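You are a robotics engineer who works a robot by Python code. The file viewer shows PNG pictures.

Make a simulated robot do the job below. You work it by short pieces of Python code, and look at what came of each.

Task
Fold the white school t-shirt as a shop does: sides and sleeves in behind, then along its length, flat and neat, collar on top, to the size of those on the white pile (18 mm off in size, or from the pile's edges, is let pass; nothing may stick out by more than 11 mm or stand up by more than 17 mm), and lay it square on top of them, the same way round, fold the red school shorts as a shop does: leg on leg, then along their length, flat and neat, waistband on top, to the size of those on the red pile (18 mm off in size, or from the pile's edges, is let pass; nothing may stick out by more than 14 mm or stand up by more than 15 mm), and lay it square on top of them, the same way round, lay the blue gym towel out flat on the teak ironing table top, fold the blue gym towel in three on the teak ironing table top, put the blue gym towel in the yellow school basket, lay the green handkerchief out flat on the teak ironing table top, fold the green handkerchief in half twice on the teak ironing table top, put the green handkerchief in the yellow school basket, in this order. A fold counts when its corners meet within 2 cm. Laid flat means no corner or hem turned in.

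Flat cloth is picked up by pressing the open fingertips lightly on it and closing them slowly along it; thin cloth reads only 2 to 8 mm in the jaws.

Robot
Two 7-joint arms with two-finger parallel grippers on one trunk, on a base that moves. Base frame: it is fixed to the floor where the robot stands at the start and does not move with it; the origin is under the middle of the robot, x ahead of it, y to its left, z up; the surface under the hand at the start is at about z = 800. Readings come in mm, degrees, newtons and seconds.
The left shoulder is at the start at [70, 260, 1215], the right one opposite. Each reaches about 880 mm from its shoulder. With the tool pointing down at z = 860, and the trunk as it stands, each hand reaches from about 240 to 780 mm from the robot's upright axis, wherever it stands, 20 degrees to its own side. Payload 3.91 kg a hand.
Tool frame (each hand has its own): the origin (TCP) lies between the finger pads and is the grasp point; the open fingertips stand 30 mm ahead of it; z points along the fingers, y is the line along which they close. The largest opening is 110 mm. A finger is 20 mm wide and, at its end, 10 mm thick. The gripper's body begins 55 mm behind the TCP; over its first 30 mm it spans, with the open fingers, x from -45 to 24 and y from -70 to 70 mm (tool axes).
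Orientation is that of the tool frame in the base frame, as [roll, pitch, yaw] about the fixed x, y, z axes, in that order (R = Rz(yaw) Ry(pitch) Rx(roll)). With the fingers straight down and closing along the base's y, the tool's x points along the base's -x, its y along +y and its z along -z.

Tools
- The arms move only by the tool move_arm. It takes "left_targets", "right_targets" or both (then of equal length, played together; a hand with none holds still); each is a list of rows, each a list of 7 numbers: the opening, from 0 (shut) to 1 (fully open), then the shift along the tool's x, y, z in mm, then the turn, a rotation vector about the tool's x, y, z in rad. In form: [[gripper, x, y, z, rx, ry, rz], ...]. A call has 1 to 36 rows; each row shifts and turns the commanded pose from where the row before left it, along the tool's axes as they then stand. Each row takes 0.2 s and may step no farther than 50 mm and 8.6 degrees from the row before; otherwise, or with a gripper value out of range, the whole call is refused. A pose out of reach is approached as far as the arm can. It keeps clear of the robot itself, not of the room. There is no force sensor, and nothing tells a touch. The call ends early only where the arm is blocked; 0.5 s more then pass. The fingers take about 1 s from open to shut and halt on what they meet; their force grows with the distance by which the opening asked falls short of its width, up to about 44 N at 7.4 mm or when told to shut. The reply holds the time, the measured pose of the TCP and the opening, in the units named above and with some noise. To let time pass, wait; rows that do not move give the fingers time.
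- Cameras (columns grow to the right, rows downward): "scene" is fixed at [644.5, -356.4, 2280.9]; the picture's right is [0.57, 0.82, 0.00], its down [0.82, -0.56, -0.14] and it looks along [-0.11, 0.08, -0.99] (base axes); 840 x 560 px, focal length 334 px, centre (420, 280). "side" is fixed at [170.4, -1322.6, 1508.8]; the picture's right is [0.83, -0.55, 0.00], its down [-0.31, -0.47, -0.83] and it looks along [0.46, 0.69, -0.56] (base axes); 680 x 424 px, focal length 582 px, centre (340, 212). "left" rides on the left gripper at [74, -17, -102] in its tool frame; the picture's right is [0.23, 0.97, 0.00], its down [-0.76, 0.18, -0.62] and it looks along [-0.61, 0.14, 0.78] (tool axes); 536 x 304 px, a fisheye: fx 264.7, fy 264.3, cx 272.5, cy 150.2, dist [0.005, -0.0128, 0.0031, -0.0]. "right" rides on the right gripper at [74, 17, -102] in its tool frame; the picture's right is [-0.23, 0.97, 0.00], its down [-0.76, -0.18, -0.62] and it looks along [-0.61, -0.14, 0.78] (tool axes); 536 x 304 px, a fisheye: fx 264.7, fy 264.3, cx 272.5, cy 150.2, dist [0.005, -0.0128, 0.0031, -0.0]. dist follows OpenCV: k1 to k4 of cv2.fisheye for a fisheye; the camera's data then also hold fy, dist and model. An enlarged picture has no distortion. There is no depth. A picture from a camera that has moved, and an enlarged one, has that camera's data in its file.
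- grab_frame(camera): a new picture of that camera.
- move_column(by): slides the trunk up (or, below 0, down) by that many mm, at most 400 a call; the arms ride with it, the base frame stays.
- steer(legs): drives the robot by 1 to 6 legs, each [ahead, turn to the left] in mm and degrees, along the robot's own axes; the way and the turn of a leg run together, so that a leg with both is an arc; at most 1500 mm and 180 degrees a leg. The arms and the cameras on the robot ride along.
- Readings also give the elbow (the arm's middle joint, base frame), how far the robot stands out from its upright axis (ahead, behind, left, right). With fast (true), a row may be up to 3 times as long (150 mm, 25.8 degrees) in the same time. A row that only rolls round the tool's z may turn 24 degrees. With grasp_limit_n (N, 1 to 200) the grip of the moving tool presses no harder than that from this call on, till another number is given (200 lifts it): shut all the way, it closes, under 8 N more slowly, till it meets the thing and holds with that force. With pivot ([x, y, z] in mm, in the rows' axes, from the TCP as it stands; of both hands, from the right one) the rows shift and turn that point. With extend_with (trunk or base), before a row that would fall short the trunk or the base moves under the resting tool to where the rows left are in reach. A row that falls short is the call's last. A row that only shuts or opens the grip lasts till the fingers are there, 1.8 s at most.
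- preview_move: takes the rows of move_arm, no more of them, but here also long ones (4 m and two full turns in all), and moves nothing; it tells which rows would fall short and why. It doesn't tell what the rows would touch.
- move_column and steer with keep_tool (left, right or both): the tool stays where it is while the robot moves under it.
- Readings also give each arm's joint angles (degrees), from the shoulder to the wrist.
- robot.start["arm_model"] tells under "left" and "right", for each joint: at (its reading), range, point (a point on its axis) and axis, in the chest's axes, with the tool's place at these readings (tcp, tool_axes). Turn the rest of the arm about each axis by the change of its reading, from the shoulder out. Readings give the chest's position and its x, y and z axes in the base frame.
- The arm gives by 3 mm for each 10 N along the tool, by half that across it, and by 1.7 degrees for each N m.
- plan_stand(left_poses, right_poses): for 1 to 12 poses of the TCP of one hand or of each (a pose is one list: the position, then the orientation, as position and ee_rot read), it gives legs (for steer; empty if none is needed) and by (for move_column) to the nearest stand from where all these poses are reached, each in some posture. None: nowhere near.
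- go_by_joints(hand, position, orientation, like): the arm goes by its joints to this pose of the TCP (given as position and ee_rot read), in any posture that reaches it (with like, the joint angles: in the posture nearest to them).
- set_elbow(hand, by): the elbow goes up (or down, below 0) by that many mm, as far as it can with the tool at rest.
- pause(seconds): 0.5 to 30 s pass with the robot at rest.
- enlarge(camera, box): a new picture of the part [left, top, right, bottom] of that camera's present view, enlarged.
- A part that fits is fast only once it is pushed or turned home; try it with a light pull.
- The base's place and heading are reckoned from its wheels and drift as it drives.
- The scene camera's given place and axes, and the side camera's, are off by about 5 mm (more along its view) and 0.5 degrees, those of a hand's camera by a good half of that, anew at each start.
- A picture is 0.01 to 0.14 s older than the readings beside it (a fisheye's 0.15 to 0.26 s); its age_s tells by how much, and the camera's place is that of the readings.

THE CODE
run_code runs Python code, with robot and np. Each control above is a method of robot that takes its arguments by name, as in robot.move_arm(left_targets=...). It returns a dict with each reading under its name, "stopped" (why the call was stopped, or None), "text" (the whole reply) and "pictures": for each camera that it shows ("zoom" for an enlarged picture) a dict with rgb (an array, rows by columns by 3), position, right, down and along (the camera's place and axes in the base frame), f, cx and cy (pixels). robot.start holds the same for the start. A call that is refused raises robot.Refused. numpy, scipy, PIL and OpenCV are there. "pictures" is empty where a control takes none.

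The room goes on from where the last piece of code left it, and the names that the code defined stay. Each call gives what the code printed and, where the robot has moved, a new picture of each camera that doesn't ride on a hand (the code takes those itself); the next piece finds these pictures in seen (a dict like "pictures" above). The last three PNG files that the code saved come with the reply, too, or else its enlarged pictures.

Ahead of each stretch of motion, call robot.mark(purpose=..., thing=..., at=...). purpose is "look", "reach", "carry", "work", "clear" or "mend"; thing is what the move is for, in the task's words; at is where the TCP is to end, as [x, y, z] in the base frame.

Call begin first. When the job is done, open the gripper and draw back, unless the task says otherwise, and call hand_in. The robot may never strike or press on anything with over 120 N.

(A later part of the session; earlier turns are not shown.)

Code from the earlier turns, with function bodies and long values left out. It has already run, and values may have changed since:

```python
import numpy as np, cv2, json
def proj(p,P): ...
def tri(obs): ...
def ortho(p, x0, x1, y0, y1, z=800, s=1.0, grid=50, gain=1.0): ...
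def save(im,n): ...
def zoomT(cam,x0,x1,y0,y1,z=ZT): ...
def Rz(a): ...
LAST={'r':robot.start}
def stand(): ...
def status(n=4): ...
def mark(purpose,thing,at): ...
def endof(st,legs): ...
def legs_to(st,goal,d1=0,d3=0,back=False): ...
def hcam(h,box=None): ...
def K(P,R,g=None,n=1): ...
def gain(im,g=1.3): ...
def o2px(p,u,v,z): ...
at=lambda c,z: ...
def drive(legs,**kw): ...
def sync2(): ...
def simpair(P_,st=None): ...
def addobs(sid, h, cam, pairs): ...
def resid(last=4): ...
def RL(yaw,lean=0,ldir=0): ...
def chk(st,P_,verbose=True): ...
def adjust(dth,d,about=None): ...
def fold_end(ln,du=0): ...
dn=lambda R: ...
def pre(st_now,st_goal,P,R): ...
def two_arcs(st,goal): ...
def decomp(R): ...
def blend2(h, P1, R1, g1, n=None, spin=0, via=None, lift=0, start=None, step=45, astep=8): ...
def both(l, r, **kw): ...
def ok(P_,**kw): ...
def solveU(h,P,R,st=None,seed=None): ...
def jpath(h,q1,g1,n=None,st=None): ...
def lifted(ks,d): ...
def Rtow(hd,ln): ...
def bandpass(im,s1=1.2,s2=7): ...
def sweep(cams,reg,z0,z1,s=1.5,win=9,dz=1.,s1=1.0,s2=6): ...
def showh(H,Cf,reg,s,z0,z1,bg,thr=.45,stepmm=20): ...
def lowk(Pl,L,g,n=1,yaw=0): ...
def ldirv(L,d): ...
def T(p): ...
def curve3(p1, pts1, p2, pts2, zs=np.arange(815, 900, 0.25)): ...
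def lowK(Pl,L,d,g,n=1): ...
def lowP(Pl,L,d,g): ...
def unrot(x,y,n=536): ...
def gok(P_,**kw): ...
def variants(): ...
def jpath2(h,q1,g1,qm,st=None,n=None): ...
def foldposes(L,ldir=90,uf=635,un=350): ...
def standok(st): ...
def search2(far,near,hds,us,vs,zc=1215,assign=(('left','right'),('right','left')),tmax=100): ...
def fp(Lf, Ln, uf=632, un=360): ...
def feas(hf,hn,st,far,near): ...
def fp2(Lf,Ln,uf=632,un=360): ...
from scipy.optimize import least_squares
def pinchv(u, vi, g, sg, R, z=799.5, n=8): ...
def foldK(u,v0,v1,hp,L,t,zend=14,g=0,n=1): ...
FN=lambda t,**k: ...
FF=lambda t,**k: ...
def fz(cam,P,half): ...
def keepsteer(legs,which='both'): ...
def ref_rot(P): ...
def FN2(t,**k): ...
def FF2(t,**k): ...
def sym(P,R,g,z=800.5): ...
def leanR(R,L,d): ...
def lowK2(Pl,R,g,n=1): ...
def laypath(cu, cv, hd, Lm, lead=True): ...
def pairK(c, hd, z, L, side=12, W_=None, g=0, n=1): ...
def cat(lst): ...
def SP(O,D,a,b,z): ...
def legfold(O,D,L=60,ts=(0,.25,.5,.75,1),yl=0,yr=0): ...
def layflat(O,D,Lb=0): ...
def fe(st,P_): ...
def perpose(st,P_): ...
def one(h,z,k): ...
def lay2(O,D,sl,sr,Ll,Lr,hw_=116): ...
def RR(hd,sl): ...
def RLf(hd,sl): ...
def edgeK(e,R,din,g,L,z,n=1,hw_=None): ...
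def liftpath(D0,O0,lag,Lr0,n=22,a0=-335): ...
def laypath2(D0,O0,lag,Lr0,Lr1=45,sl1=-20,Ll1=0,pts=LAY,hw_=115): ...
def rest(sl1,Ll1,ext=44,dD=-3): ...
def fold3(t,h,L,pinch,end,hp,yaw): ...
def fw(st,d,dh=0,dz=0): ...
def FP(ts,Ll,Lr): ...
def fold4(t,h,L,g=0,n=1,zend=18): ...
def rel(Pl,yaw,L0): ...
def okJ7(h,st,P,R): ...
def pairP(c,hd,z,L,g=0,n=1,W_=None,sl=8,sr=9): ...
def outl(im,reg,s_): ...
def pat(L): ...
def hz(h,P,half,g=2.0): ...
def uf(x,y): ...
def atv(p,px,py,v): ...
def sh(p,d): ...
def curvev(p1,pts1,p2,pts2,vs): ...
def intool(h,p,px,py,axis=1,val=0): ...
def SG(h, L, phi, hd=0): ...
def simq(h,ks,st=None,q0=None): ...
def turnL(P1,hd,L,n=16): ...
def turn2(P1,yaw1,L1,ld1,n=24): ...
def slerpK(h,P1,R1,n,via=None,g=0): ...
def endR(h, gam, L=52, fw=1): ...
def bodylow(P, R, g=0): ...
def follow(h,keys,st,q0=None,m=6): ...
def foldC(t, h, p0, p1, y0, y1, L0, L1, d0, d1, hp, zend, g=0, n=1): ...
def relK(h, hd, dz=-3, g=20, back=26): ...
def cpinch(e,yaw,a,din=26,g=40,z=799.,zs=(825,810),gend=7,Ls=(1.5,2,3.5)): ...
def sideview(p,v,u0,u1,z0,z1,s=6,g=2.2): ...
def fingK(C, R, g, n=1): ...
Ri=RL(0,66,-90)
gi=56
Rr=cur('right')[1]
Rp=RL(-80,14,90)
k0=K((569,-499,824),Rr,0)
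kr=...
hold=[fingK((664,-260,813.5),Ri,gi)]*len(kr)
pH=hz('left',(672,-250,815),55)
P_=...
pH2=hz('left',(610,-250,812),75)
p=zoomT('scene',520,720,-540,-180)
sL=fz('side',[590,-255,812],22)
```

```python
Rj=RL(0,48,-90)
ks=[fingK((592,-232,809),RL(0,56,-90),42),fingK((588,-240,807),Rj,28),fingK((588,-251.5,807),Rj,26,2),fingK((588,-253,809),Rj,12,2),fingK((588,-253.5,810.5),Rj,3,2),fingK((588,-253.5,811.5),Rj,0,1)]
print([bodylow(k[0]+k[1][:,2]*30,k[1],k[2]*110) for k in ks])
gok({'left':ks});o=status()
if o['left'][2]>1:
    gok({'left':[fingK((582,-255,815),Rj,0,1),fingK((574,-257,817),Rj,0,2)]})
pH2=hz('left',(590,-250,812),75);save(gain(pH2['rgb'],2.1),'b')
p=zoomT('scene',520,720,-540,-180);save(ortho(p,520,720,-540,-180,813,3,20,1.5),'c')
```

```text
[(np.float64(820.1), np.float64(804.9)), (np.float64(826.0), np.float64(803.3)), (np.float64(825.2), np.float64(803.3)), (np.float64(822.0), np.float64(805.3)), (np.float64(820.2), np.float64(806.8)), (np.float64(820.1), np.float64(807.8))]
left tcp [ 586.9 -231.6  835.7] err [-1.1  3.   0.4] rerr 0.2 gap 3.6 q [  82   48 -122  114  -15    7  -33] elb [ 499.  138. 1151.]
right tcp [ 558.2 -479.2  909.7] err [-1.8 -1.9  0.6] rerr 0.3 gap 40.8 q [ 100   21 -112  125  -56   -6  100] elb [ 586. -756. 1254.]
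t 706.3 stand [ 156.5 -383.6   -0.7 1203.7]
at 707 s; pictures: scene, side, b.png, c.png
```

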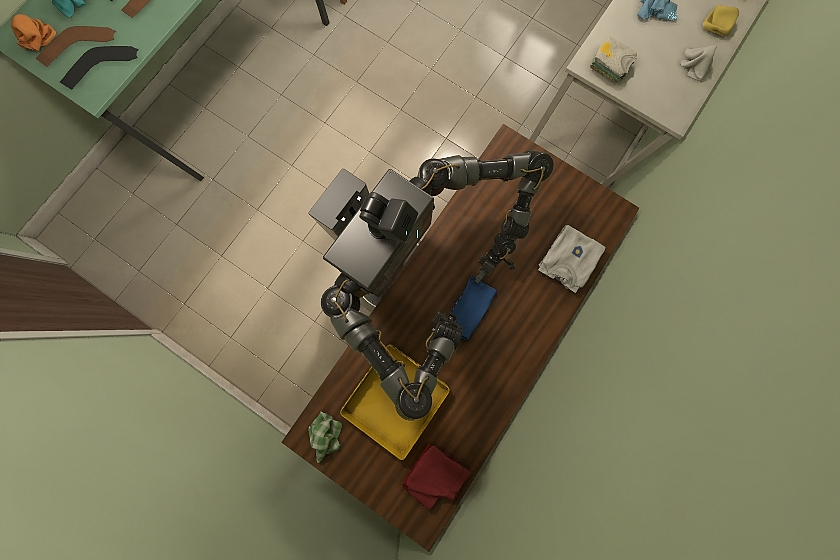

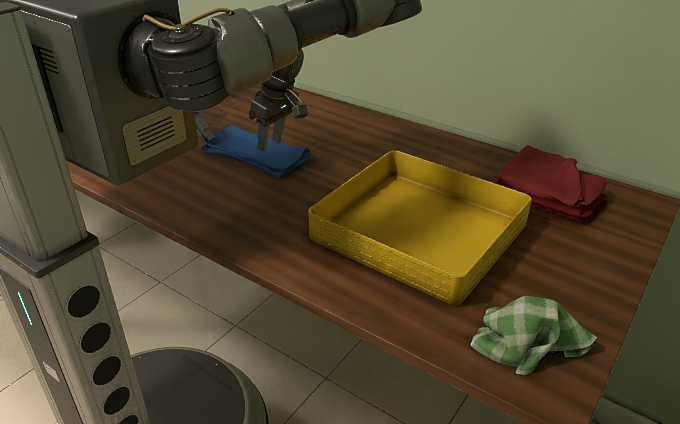

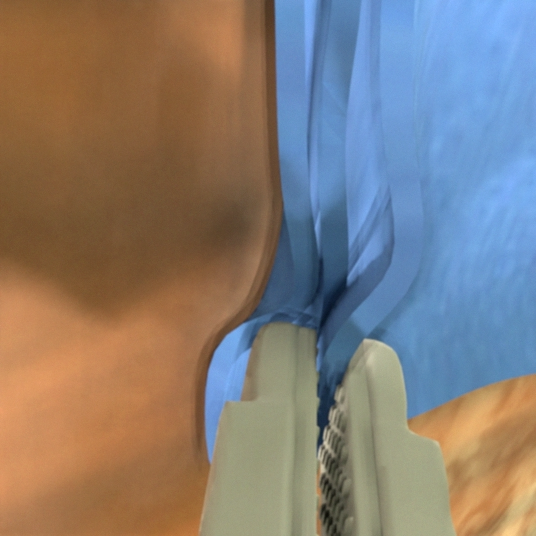

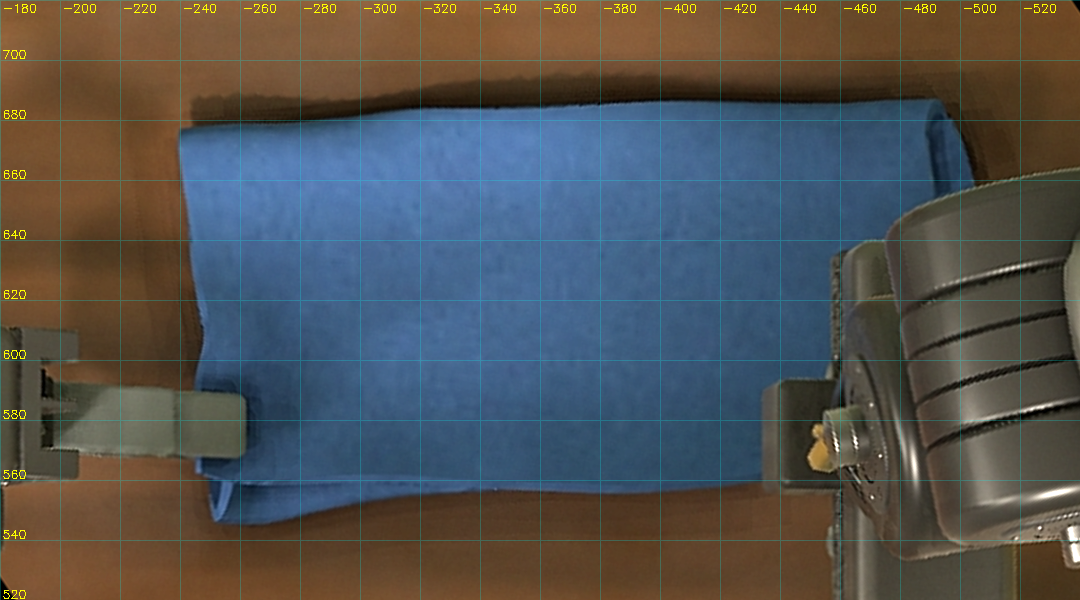

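```python
mark('clear','blue gym towel',[560,-255,905])
ks=[fingK((574,-259,815),Rj,8),fingK((574,-259,815),Rj,18),fingK((574,-250,814.5),Rj,20),fingK((574,-236,817),Rj,24)]
k=ks[-1];ks+=blend2('left',(600,-235,875),RL(90,22,-90),50,start=(k[0]+k[1][:,2]*30,k[1],24),via=(580,-205,850))
gok({'left':ks});r=robot.pause(seconds=1.0);LAST['r']=r;status()
pE2=hz('left',(615,-248,812),95);pF=hz('right',(620,-502,812),95);sR=fz('side',[625,-500,812],28)
save(np.vstack([sideview(pE2,-245,530,700,790,845),sideview(sR,-502,530,700,790,845,g=1.9)]),'a');save(gain(np.hstack([pE2['rgb'],pF['rgb']]),2.0),'b')
p=zoomT('scene',520,720,-540,-180);save(ortho(p,520,720,-540,-180,813,3,20,1.5),'c')
```

```text
left tcp [ 600.9 -222.7  901.9] err [ 0.9  1.  -0.9] rerr 0.4 gap 49.6 q [ 101   38 -119  122  -45    0   80] elb [ 547.   82. 1247.]
right tcp [ 559.3 -478.4  909.5] err [-0.7 -1.2  0.4] rerr 0.4 gap 40.8 q [ 100   21 -113  125  -55   -6  100] elb [ 582. -758. 1255.]
t 712.5 stand [ 157.6 -384.9   -0.7 1201.5]
at 713 s; pictures: scene, side, a.png, b.png, c.png
```

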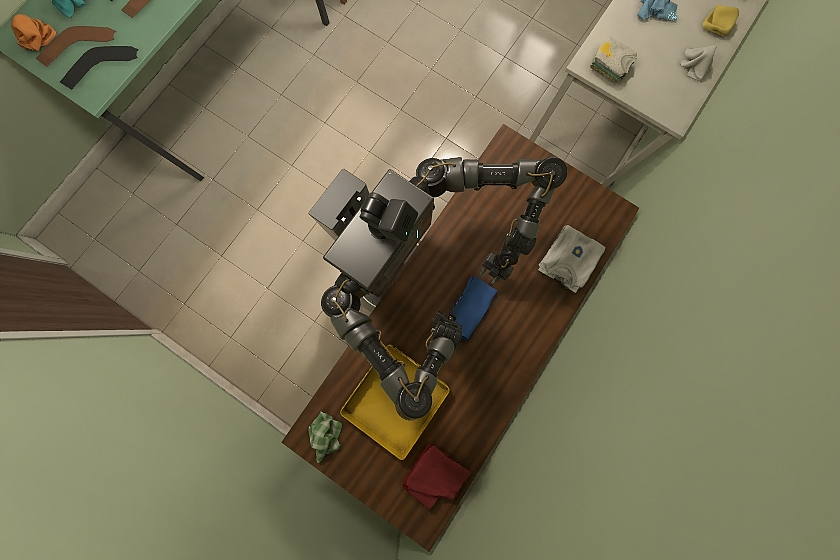

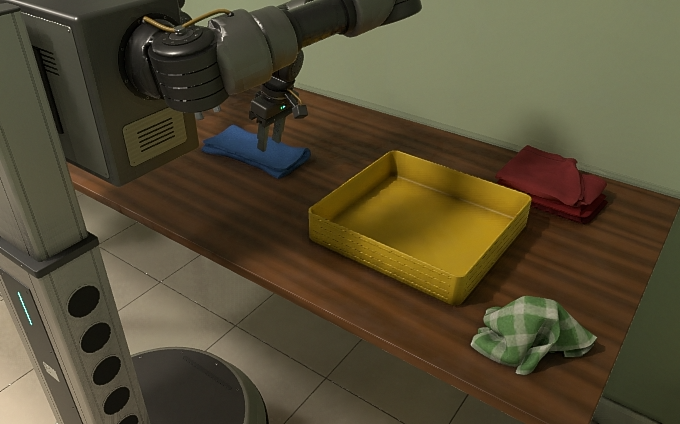

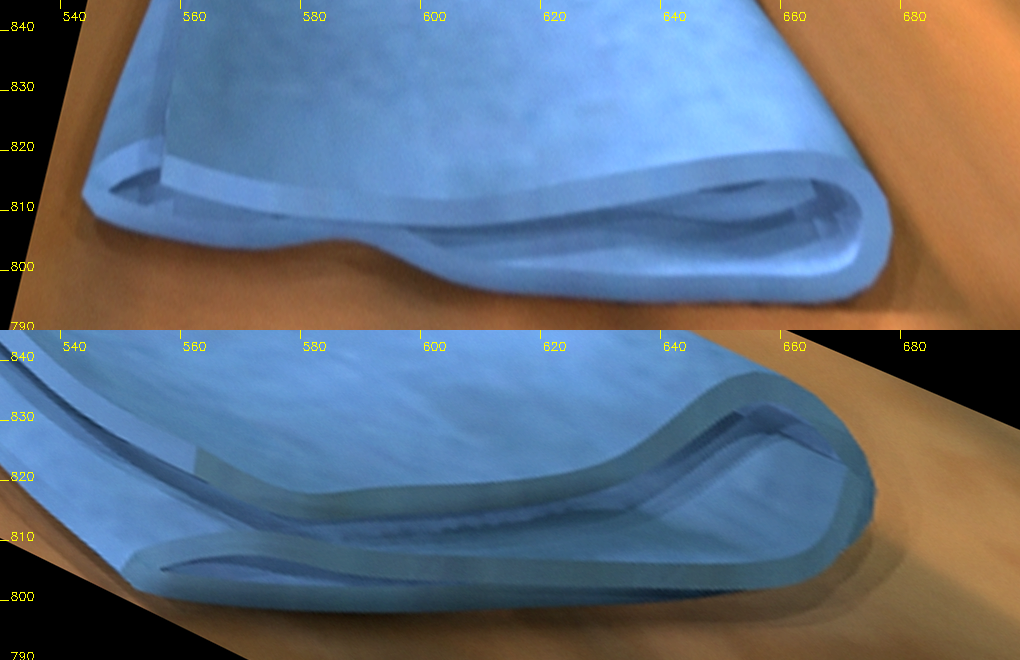

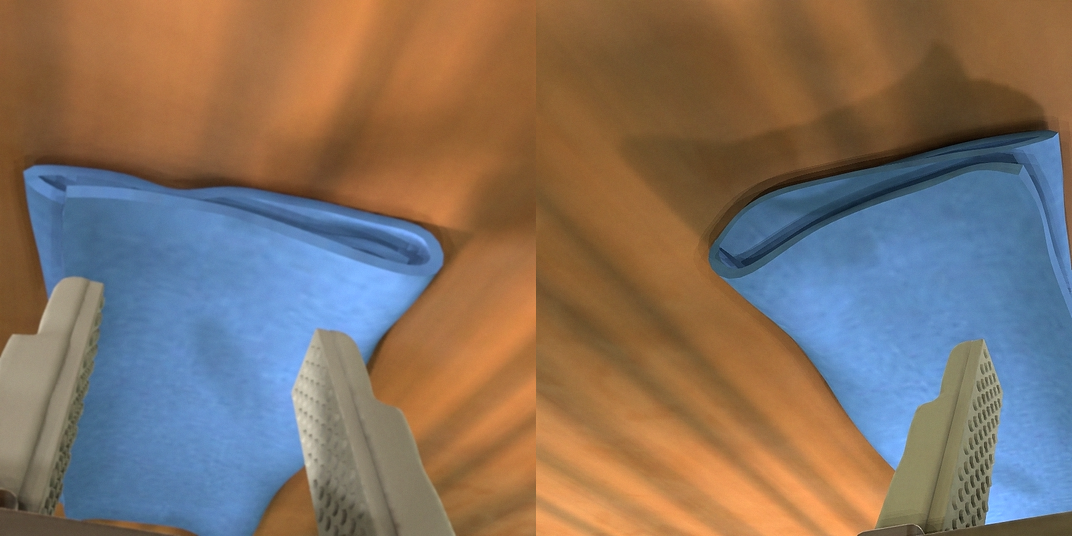

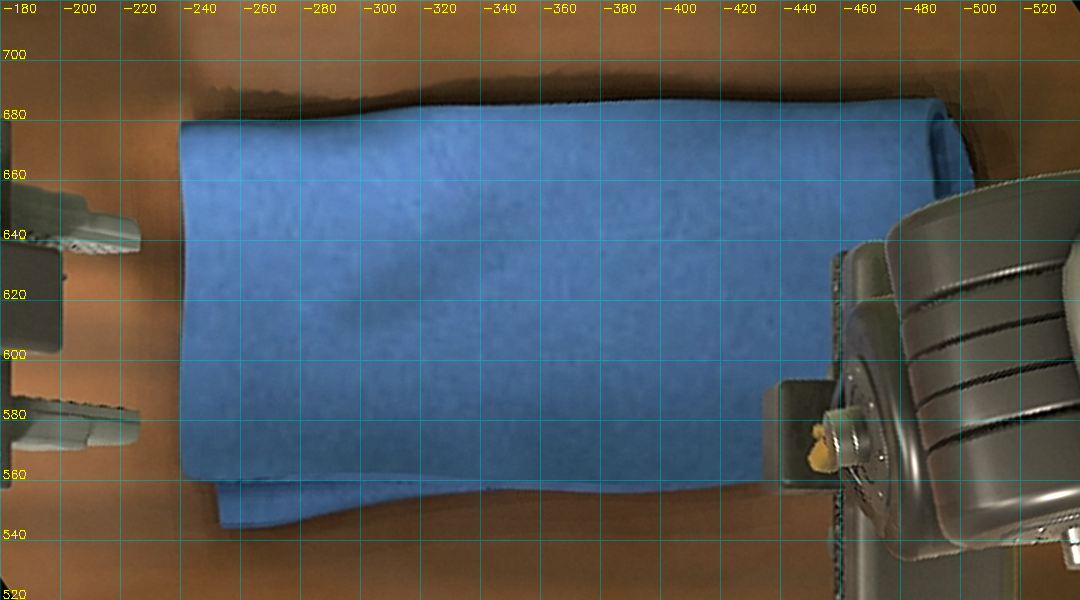

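```python
Rl=RL(90,20,-90);Rp=RL(-90,20,90)
mark('mend','blue gym towel top layer',[575,-340,840])
pl0=np.array([535.,-270,0]);pr0=np.array([582.,-330,0])
P_=both(dict(P1=pl0+[0,0,826],R1=Rl,g1=16),dict(P1=pr0+[0,0,835],R1=Rp,g1=0))
P_['left']+=[K(pl0+[0,0,814],Rl,16),K(pl0+[0,0,808.5],Rl,16),K(pl0+[0,0,808.5],Rl,16),K(pl0+[0,0,808.5],Rl,16,3)]
P_['right']+=[K(pr0+[0,0,826],Rp,0),K(pr0+[0,0,819],Rp,0),K(pr0+[0,0,814],Rp,0),K(pr0+[-8,-11,814],Rp,0,3)]
print(simpair(P_));gok(P_);status()
p=zoomT('scene',520,720,-540,-180);save(ortho(p,520,720,-540,-180,813,3,20,1.5),'c')
pE2=hz('left',(560,-255,812),70);save(gain(pE2['rgb'],2.0),'a');sR=fz('side',[580,-380,812],60);save(gain(sR['rgb'],1.8),'b')
```

```text
[180, 142, 100, 63, 37, 38, 38, 37, 48]
left tcp [ 534.6 -257.8  835.6] err [-0.4  1.9 -1.1] rerr 0.4 gap 15.6 q [  91   31 -122  128  -43  -18   86] elb [ 568.   43. 1188.]
right tcp [ 573.  -351.1  842.3] err [-1.   0.2  0.1] rerr 0.3 gap 0.0 q [  89    6 -112  107  -49  -10   96] elb [ 602. -657. 1182.]
t 715.1 stand [ 156.4 -383.6   -0.7 1199.6]
at 715 s; pictures: scene, side, c.png, a.png, b.png
```

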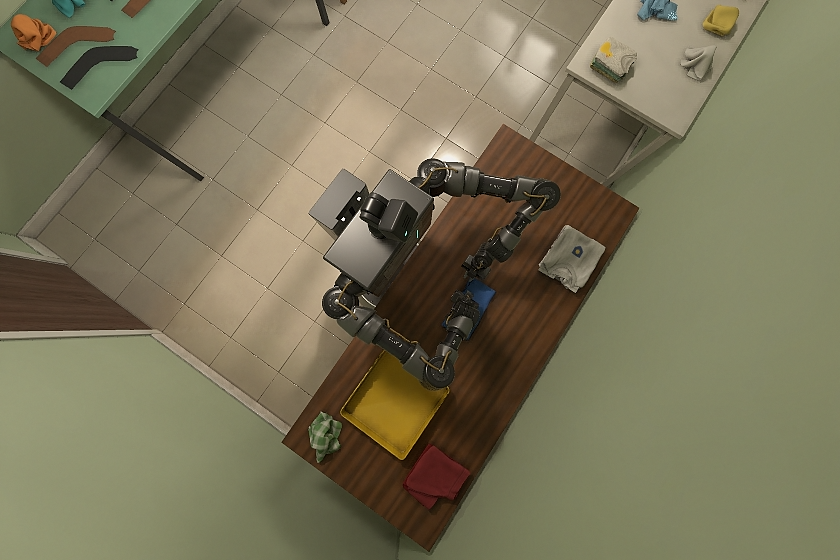

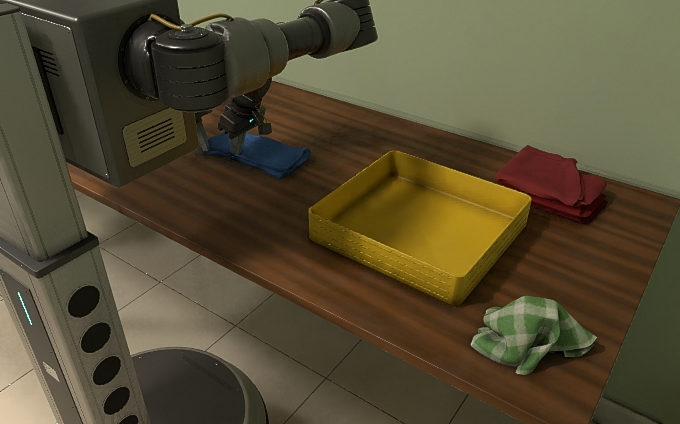

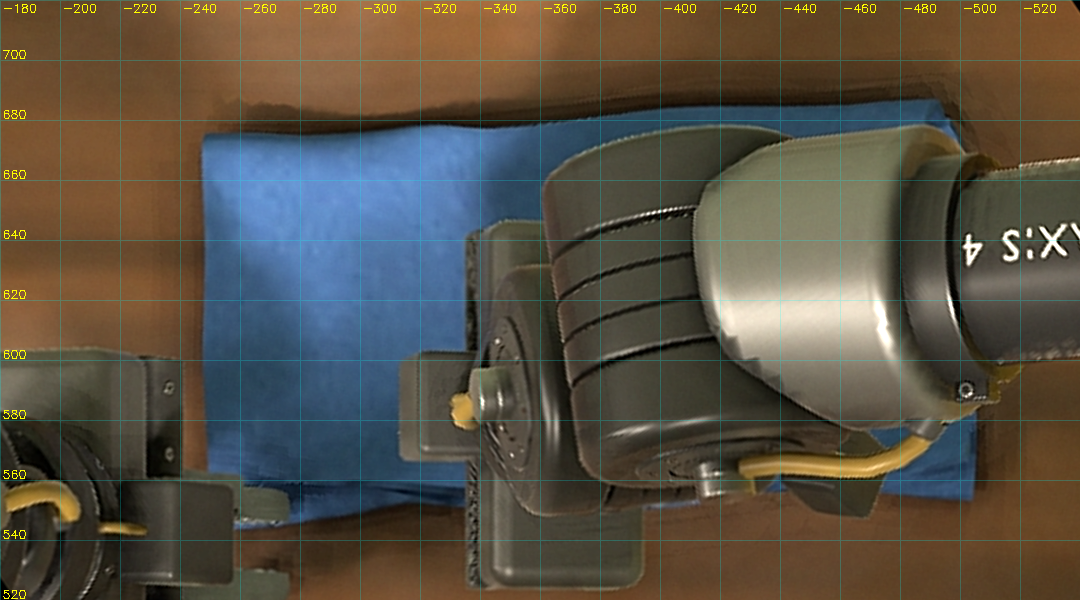

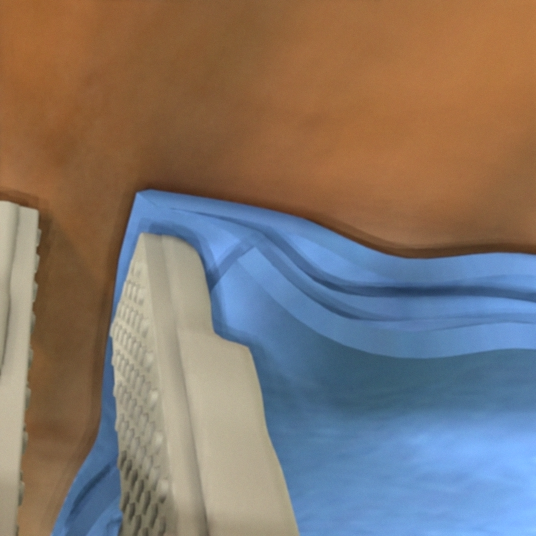

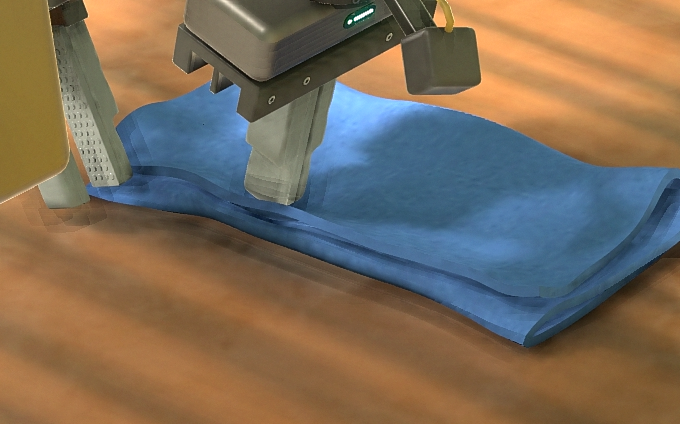

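```python
mark('clear','blue gym towel',[545,-375,905])
Rl2=RL(90,12,-90);Rp2=RL(-90,12,90)
P_={'left':[K(pl0+[-2,0,820],Rl,16),K(pl0+[-2,0,835],Rl,18)],'right':[K(pr0+[-8,-11,814],Rp,0),K(pr0+[-8,-11,828],Rp,0)]}
Q_=both(dict(P1=(535,-290,880),R1=Rl2,g1=54,start=(pl0+[-2,0,835],Rl,18)),dict(P1=(540,-455,880),R1=Rp2,g1=54,start=(pr0+[-8,-11,828],Rp,0),via=(565,-380,875)))
for h in P_: P_[h]+=Q_[h]
print(simpair(P_));gok(P_);r=robot.pause(seconds=1.0);LAST['r']=r;status()
pA=hz('left',(555,-250,812),24);pB=hz('right',(560,-500,815),24);sL=fz('side',[585,-255,812],22);sR=fz('side',[620,-500,812],28)
save(np.hstack([gain(p['rgb'],2.1) for p in (pA,pB)]),'a');save(np.vstack([gain(p['rgb'],1.9) for p in (sL,sR)]),'b')
p=zoomT('scene',520,720,-540,-180);save(ortho(p,520,720,-540,-180,813,3,20,1.5),'c')
```

```text
[48, 48, 54, 72, 96, 113]
left tcp [ 533.3 -281.5  908.2] err [-1.7  2.2 -1.1] rerr 0.5 gap 53.5 q [ 104   20 -118  132  -52   -8  107] elb [ 587.  -26. 1275.]
right tcp [ 538.3 -461.2  910.1] err [-1.7  0.1  0.8] rerr 0.3 gap 54.2 q [ 101   16 -112  128  -57   -7  107] elb [ 587. -729. 1257.]
t 718.0 stand [ 158.5 -384.    -0.7 1197. ]
at 718 s; pictures: scene, side, a.png, b.png, c.png
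```

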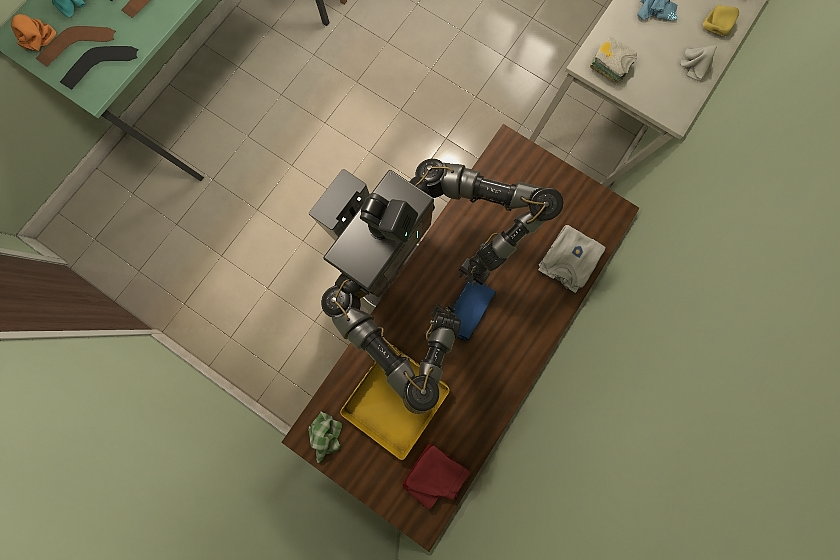

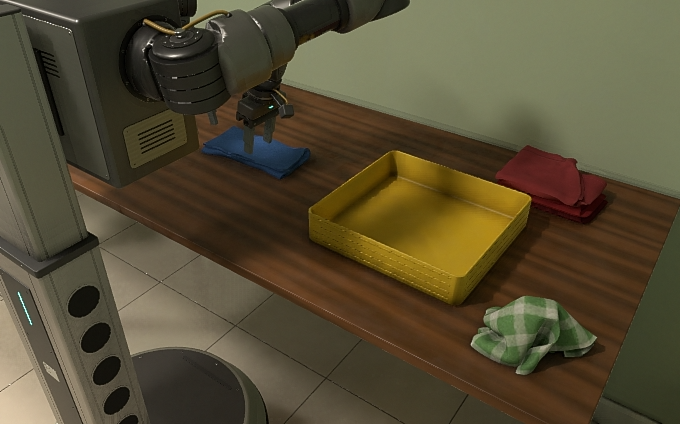

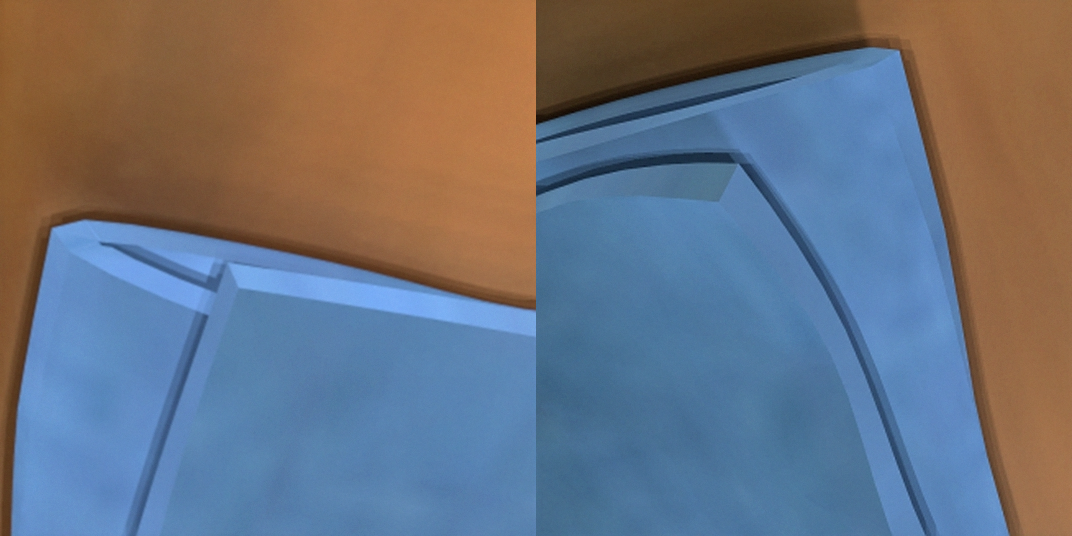

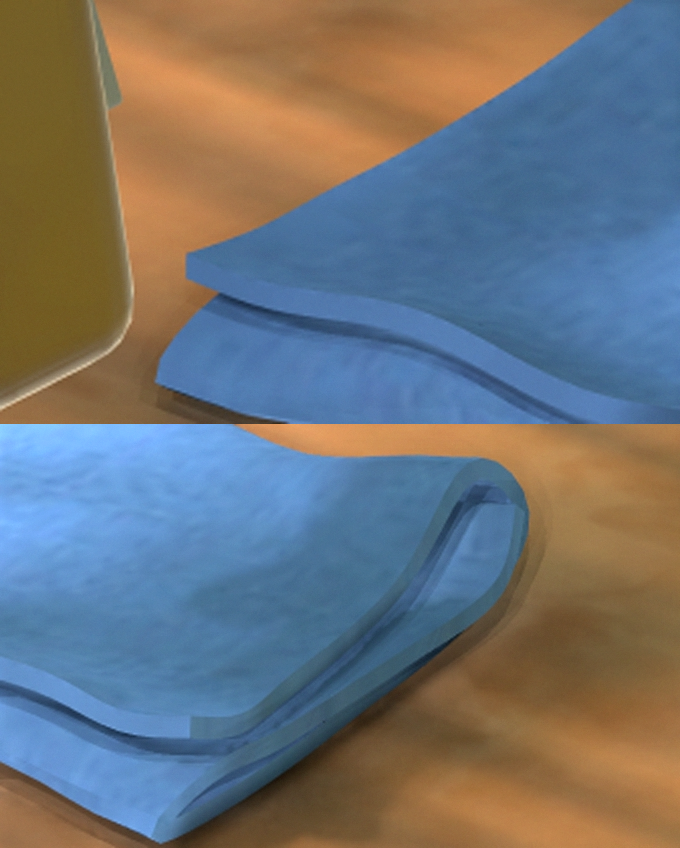

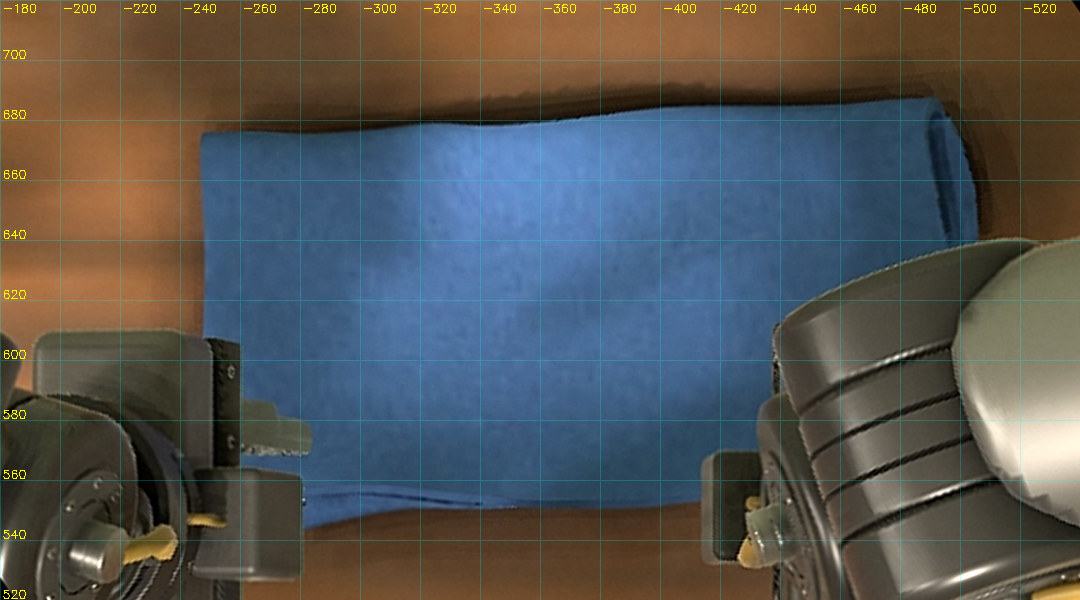

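```python
a=tri([(pA,234,276),(sL,187,266)]);b=tri([(pA,52,232),(sL,158,376)]);print('L',a,b,(a[0]-b[0]).round(1))
a=tri([(pB,729-536,182),(sR,191,727-424)]);b=tri([(pB,900-536,52),(sR,158,835-424)]);print('R',a,b,(a[0]-b[0]).round(1))
pC=hz('left',(665,-250,815),26);pD=hz('right',(675,-497,815),26);save(np.hstack([gain(p['rgb'],2.2) for p in (pC,pD)]),'a')
print(tri([(pD,*proj(pD,[680,-495,820])),(sR,*proj(sR,[680,-495,820]))]))
```

```text
L (array([ 553.07, -251.32,  815.99]), [0.8400969652273148, 0.8400969652270995]) (array([ 539.18, -256.4 ,  803.21]), [1.1542823757301028, 1.1542823757302374]) [13.9  5.1 12.8]
R (array([ 566.16, -503.73,  820.54]), [0.7197158234978474, 0.7197158234977662]) (array([ 552.75, -504.74,  803.29]), [1.369834312469847, 1.3698343124698813]) [13.4  1.  17.3]
(array([ 679.97, -495.05,  820.06]), [0.03667976135694792, 0.03667976135689802])
at 718 s; pictures: a.png
```

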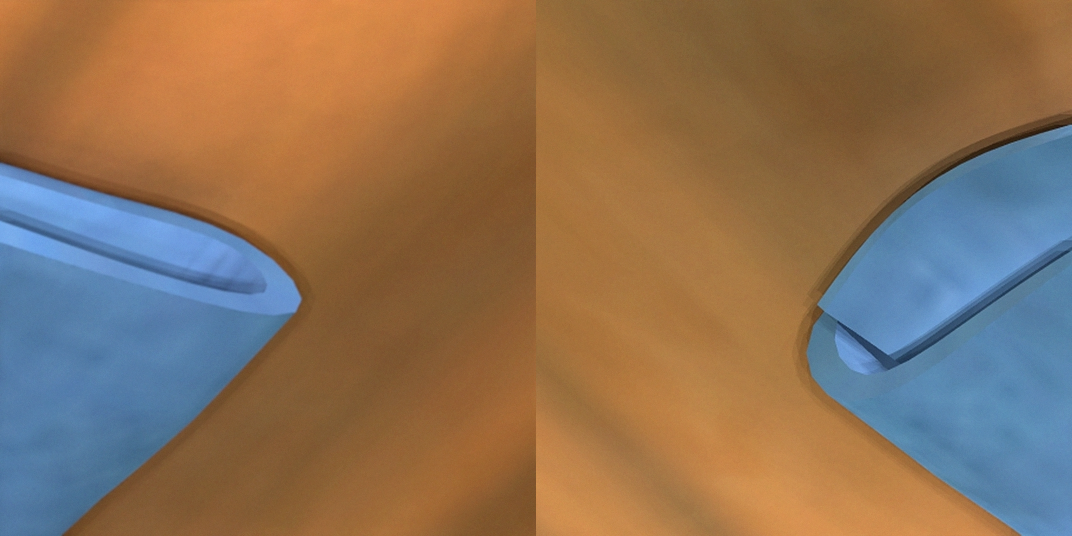

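```python
Rq=RL(-90,3,90);c=np.array([534.,-497,0])
mark('work','blue gym towel corner',[534,-497,838])
gok({'right':[K(c+[3,8,845],Rq,54),K(c+[3,0,824],Rq,54),K(c+[0,-1,812],Rq,54),K(c+[-2,-1,807],Rq,54),K(c+[-2,-1,807],Rq,54,5),K(c+[-2,-1,822],Rq,54),K((540,-452,850),Rp2,54)]});r=robot.pause(seconds=1.0);LAST['r']=r
pB=hz('right',(560,-500,815),30);sR=fz('side',[620,-500,812],28)
save(gain(pB['rgb'],2.1),'a');save(gain(sR['rgb'],1.9),'b')
```

```text
at 722 s; pictures: scene, side, a.png, b.png
```

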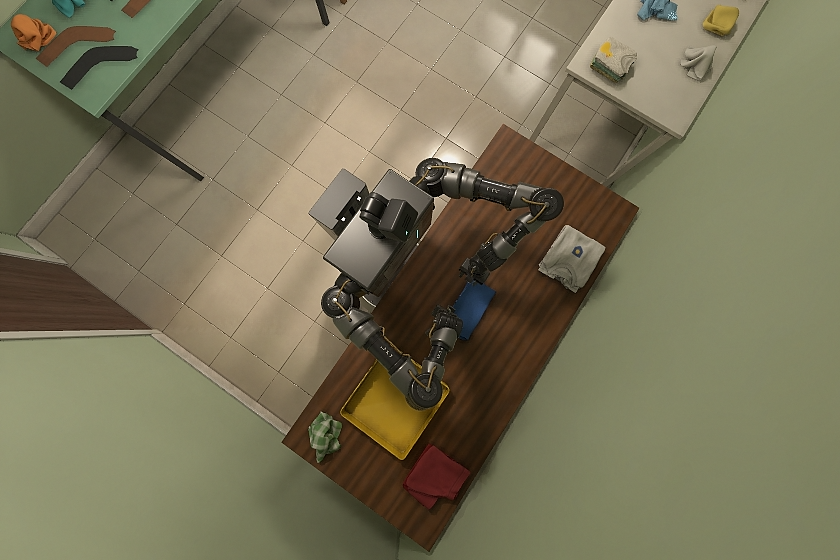

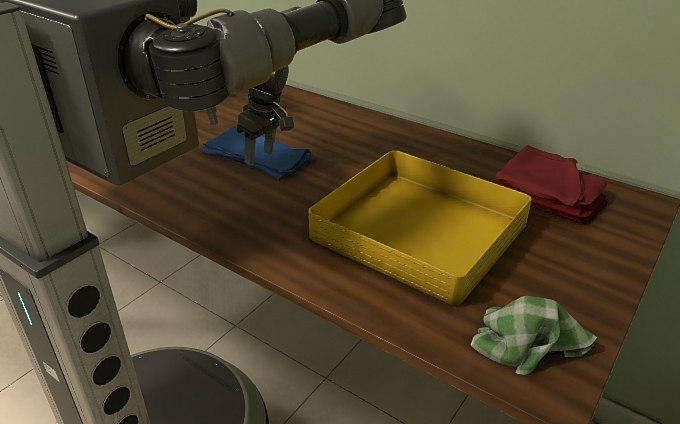

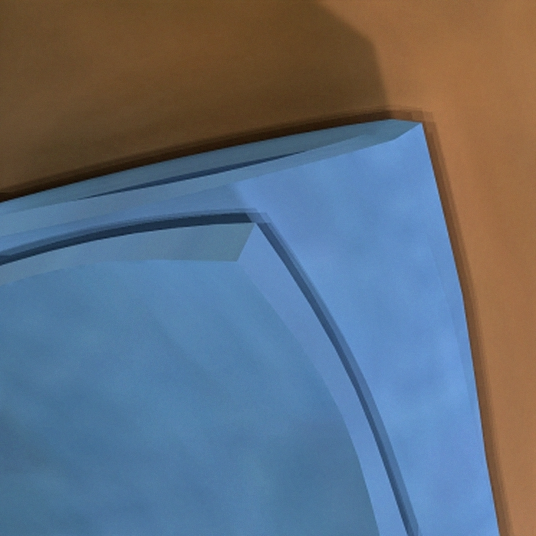

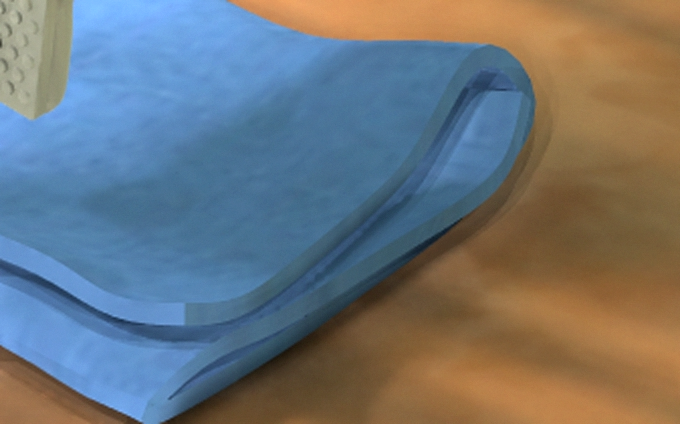

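```python
a=tri([(pB,246,241),(sR,185,314)]);b=tri([(pB,421,124),(sR,145,415)]);print('R',a,b,(a[0]-b[0]).round(1))
p=zoomT('scene',380,760,-1070,-670);save(np.hstack([ortho(p,380,760,-1070,-670,866,1.5,50,1.0),ortho(p,380,760,-1070,-670,804,1.5,50,1.0)]),'c')
st=stand();G=(140,-560,-35)
for d1,d3 in((-100,0),(-60,0),(-120,40),(0,0)):
    legs=legs_to(st,G,d1=d1,d3=d3);print(legs,[endof(st,legs[:i]).round().tolist() for i in(1,2)])
for d1,d3 in((-150,0),(-200,60)):
    x=least_squares(lambda x:endof(st,[[x[0],x[1]],[x[2],G[2]-st[2]-x[1]]])[:2]-np.array(G[:2]),[d1,-60,250]).x;print(x)
def colmax(st,legs,n=20):
    m=-1e9;s=np.array(st[:3])
    for d,a in legs:
        for t in np.linspace(0,1,n):
            e=endof(s,[[d*t,a*t]]);M=Rz(e[2]);m=max(m,max((M@[x,y,0])[0]+e[0] for x in(-52,-200) for y in(-113,113)))
        s=endof(s,[[d,a]])
    return round(m)
for tz in(1200,1150):
  for L in(0,20,38):
    print(tz,L,fe((140,-560,-35,tz),cat([pairK((595,-868),0,815,L,side=8,W_=136)])),fe((140,-560,-35,tz),cat([pairK((670,-868),0,940,L,side=8,W_=136)])))
```

```text
R (array([ 561.12, -506.29,  821.4 ]), [0.9236788949163186, 0.9236788949163537]) (array([ 547.67, -506.14,  805.41]), [1.2401294821751159, 1.2401294821750288]) [13.5 -0.2 16. ]
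[[-100.0, -75.9], [239.1, 0.0], [0.0, 41.6]] [[85.0, -327.0, -77.0], [140.0, -560.0, -77.0]]
[[-60.0, -83.0], [212.7, 0.0], [0.0, 48.7]] [[116.0, -349.0, -84.0], [140.0, -560.0, -84.0]]
[[-120.0, -76.7], [217.4, 0.0], [40.0, 42.4]] [[71.0, -315.0, -77.0], [118.0, -528.0, -77.0]]
[[0.0, -94.9], [175.4, 0.0], [0.0, 60.6]] [[157.0, -385.0, -96.0], [140.0, -560.0, -96.0]]
[-128.96 -136.04  308.03]
[-173.18 -128.49  340.53]
1200 0 70 57
1200 20 70 70
1200 38 70 70
1150 0 70 54
1150 20 70 70
1150 38 70 70
at 722 s; pictures: c.png
```

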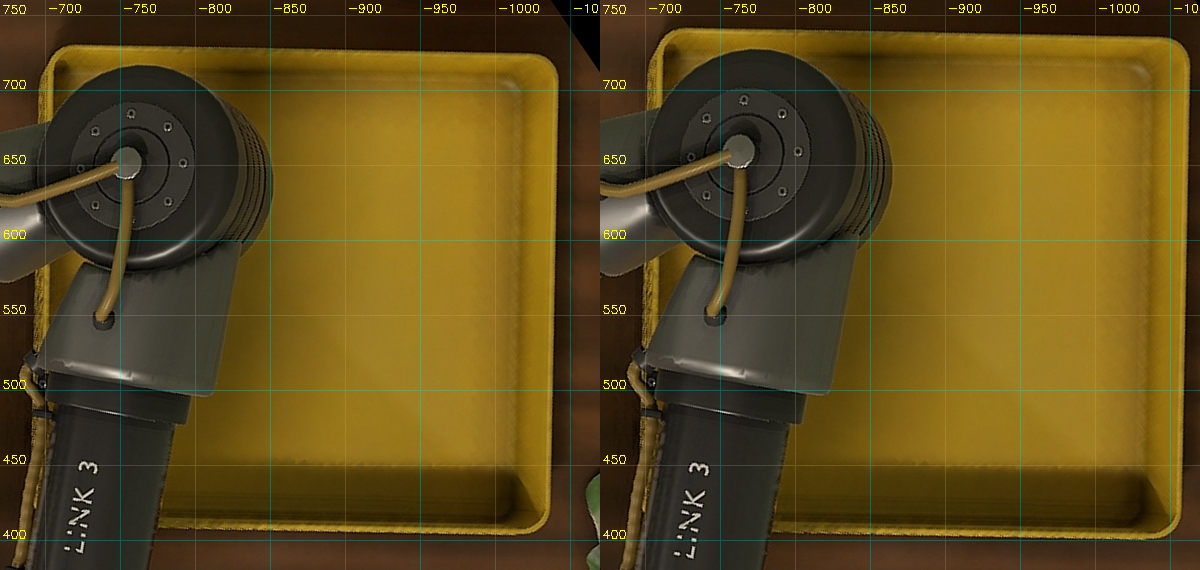

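```python
def twoF(h,un,uf_,zf,v,zn=801.3,side=3,n=1,dz=0):
    # near finger's pad edge at un with its heel at zn; far finger's pad edge at (uf_,zf); jaws along u
    L=10.
    for _ in range(20): L=np.degrees(np.arctan2(zf-(zn+10*np.sin(np.radians(L))),uf_-un))
    z0=zn+10*np.sin(np.radians(L));g=np.hypot(uf_-un,zf-z0);s=1 if h=='left' else -1
    return K(((un+uf_)/2,v,(z0+zf)/2+dz),leanR(RL(90*s,side,-90*s),L,0),g,n)
P_={}
for h,uh,v in(('left',540.5,-277),('right',547.5,-481)):
    P_[h]=[twoF(h,uh-6,uh+31,814,v,dz=35),twoF(h,uh-5,uh+31,814,v,dz=14),twoF(h,uh-3,uh+31,814,v,dz=3),twoF(h,uh-1,uh+31,814,v),twoF(h,uh,uh+21,814,v,n=4),twoF(h,uh,uh+21,814,v,n=2),twoF(h,uh-3,uh+21,816,v,dz=7)]
    s_=1 if h=='left' else -1
    P_[h]+=[K((540,-377+s_*80,860),leanR(RL(90*s_,8,-90*s_),10,0),50)]
mark('mend','blue gym towel top layer',[550,-378,838])
print(simpair(P_));gok(P_);r=robot.pause(seconds=1.0);LAST['r']=r;status()
pA=hz('left',(550,-252,812),30);pB=hz('right',(555,-503,815),30);sL=fz('side',[585,-255,812],22);sR=fz('side',[615,-503,812],30)
save(np.hstack([gain(p['rgb'],2.1) for p in (pA,pB)]),'a');save(np.vstack([gain(p['rgb'],1.9) for p in (sL,sR)]),'b')
p=zoomT('scene',520,720,-540,-180);save(ortho(p,520,720,-540,-180,813,3,20,1.5),'c')
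```

```text
[82, 80, 78, 76, 50, 50, 44, 93]
left tcp [ 535.4 -290.6  888.2] err [ 0.5  2.3 -1.1] rerr 0.5 gap 50.1 q [ 103   11 -121  134  -58  -22  116] elb [ 601.  -85. 1270.]
right tcp [ 535.4 -460.7  888.4] err [ 0.6  0.4 -0.9] rerr 0.2 gap 49.9 q [ 100    9 -116  132  -63  -21  117] elb [ 599. -678. 1250.]
t 726.8 stand [ 156.4 -383.4   -0.7 1200.9]
at 727 s; pictures: scene, side, a.png, b.png, c.png
```

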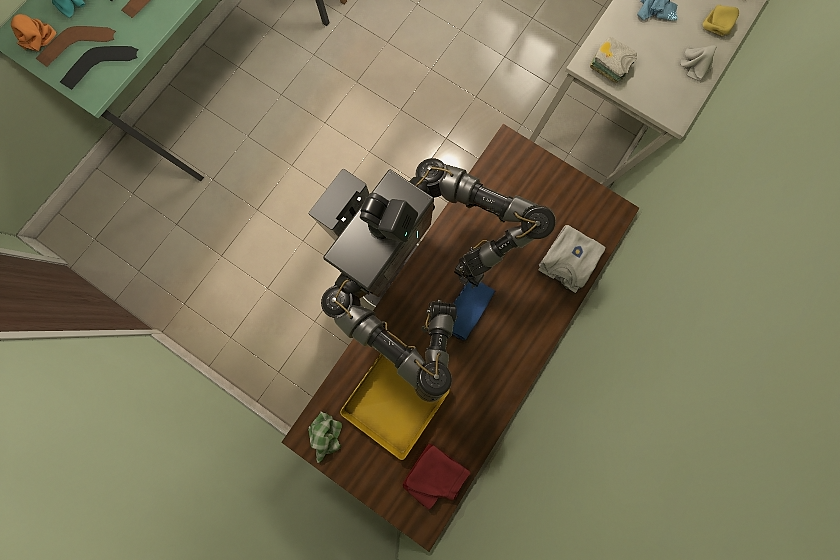

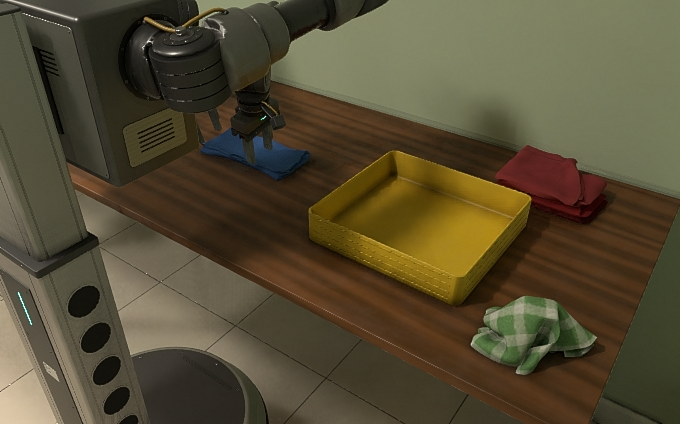

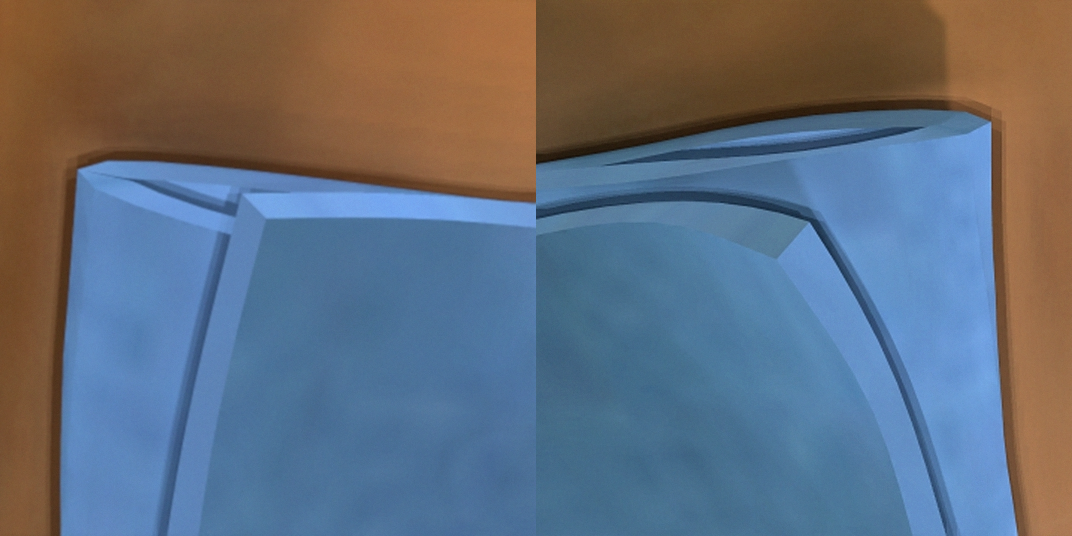

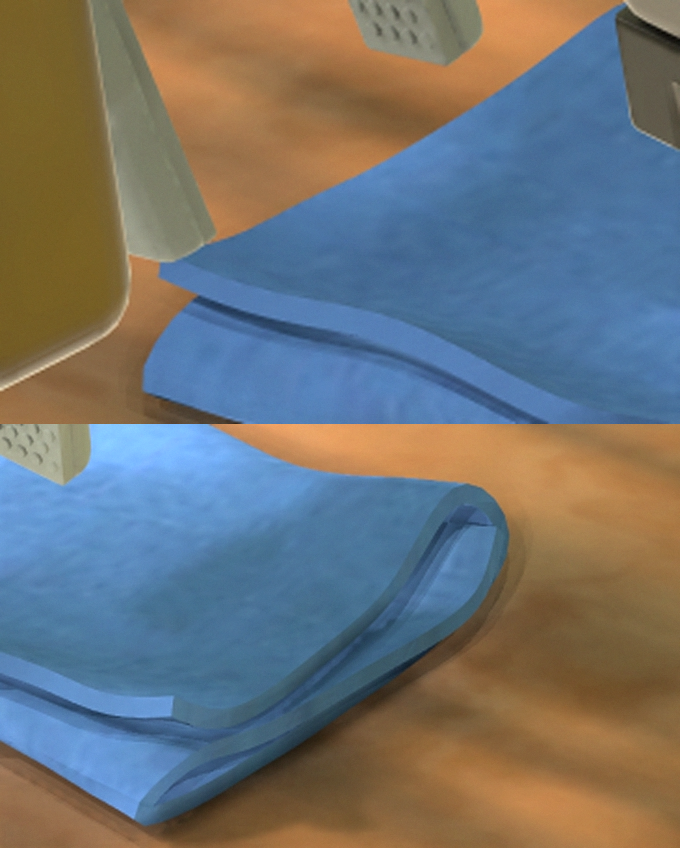

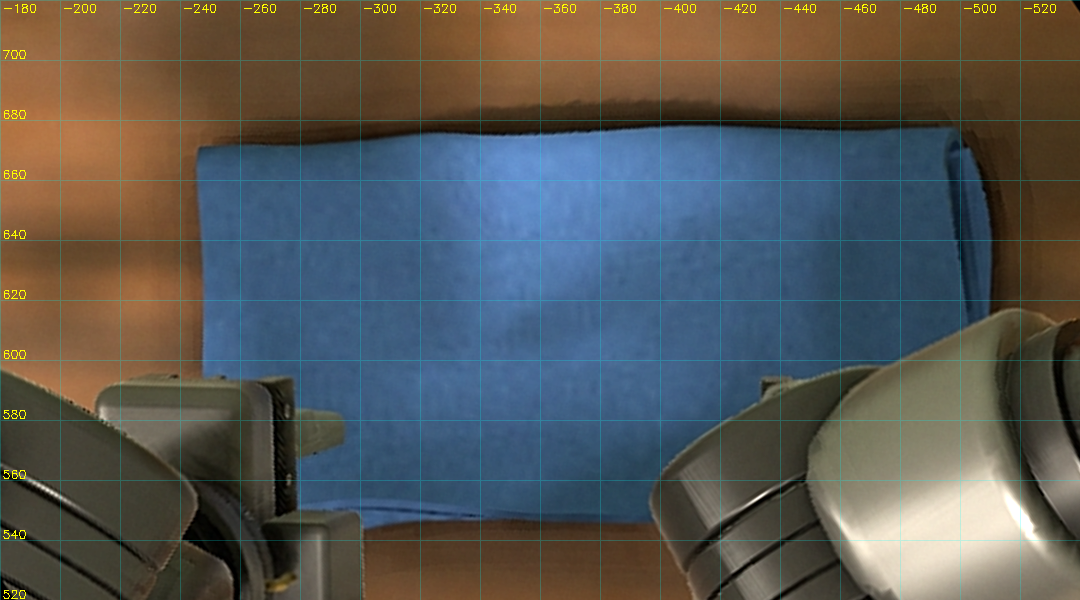

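```python
a=tri([(pA,253,205),(sL,160,268)]);b=tri([(pA,80,172),(sL,143,385)]);print('L',a,b,(a[0]-b[0]).round(1))
a=tri([(pB,793-536,240),(sR,173,707-424)]);b=tri([(pB,988-536,124),(sR,137,815-424)]);print('R',a,b,(a[0]-b[0]).round(1))
pF=hz('right',(600,-505,812),100);save(np.vstack([sideview(pF,-507,530,700,790,845),sideview(sR,-507,530,700,790,845,g=1.9)]),'a')
```

```text
L (array([ 547.71, -252.39,  818.75]), [0.10296441266536721, 0.10296441266572595]) (array([ 536.39, -257.33,  803.57]), [0.09764760222987988, 0.09764760223005589]) [11.3  4.9 15.2]
R (array([ 555.26, -504.44,  824.88]), [1.2728207441530286, 1.272820744153133]) (array([ 541.85, -504.4 ,  805.36]), [1.4704800147189474, 1.4704800147190078]) [13.4 -0.  19.5]
at 727 s; pictures: a.png
```

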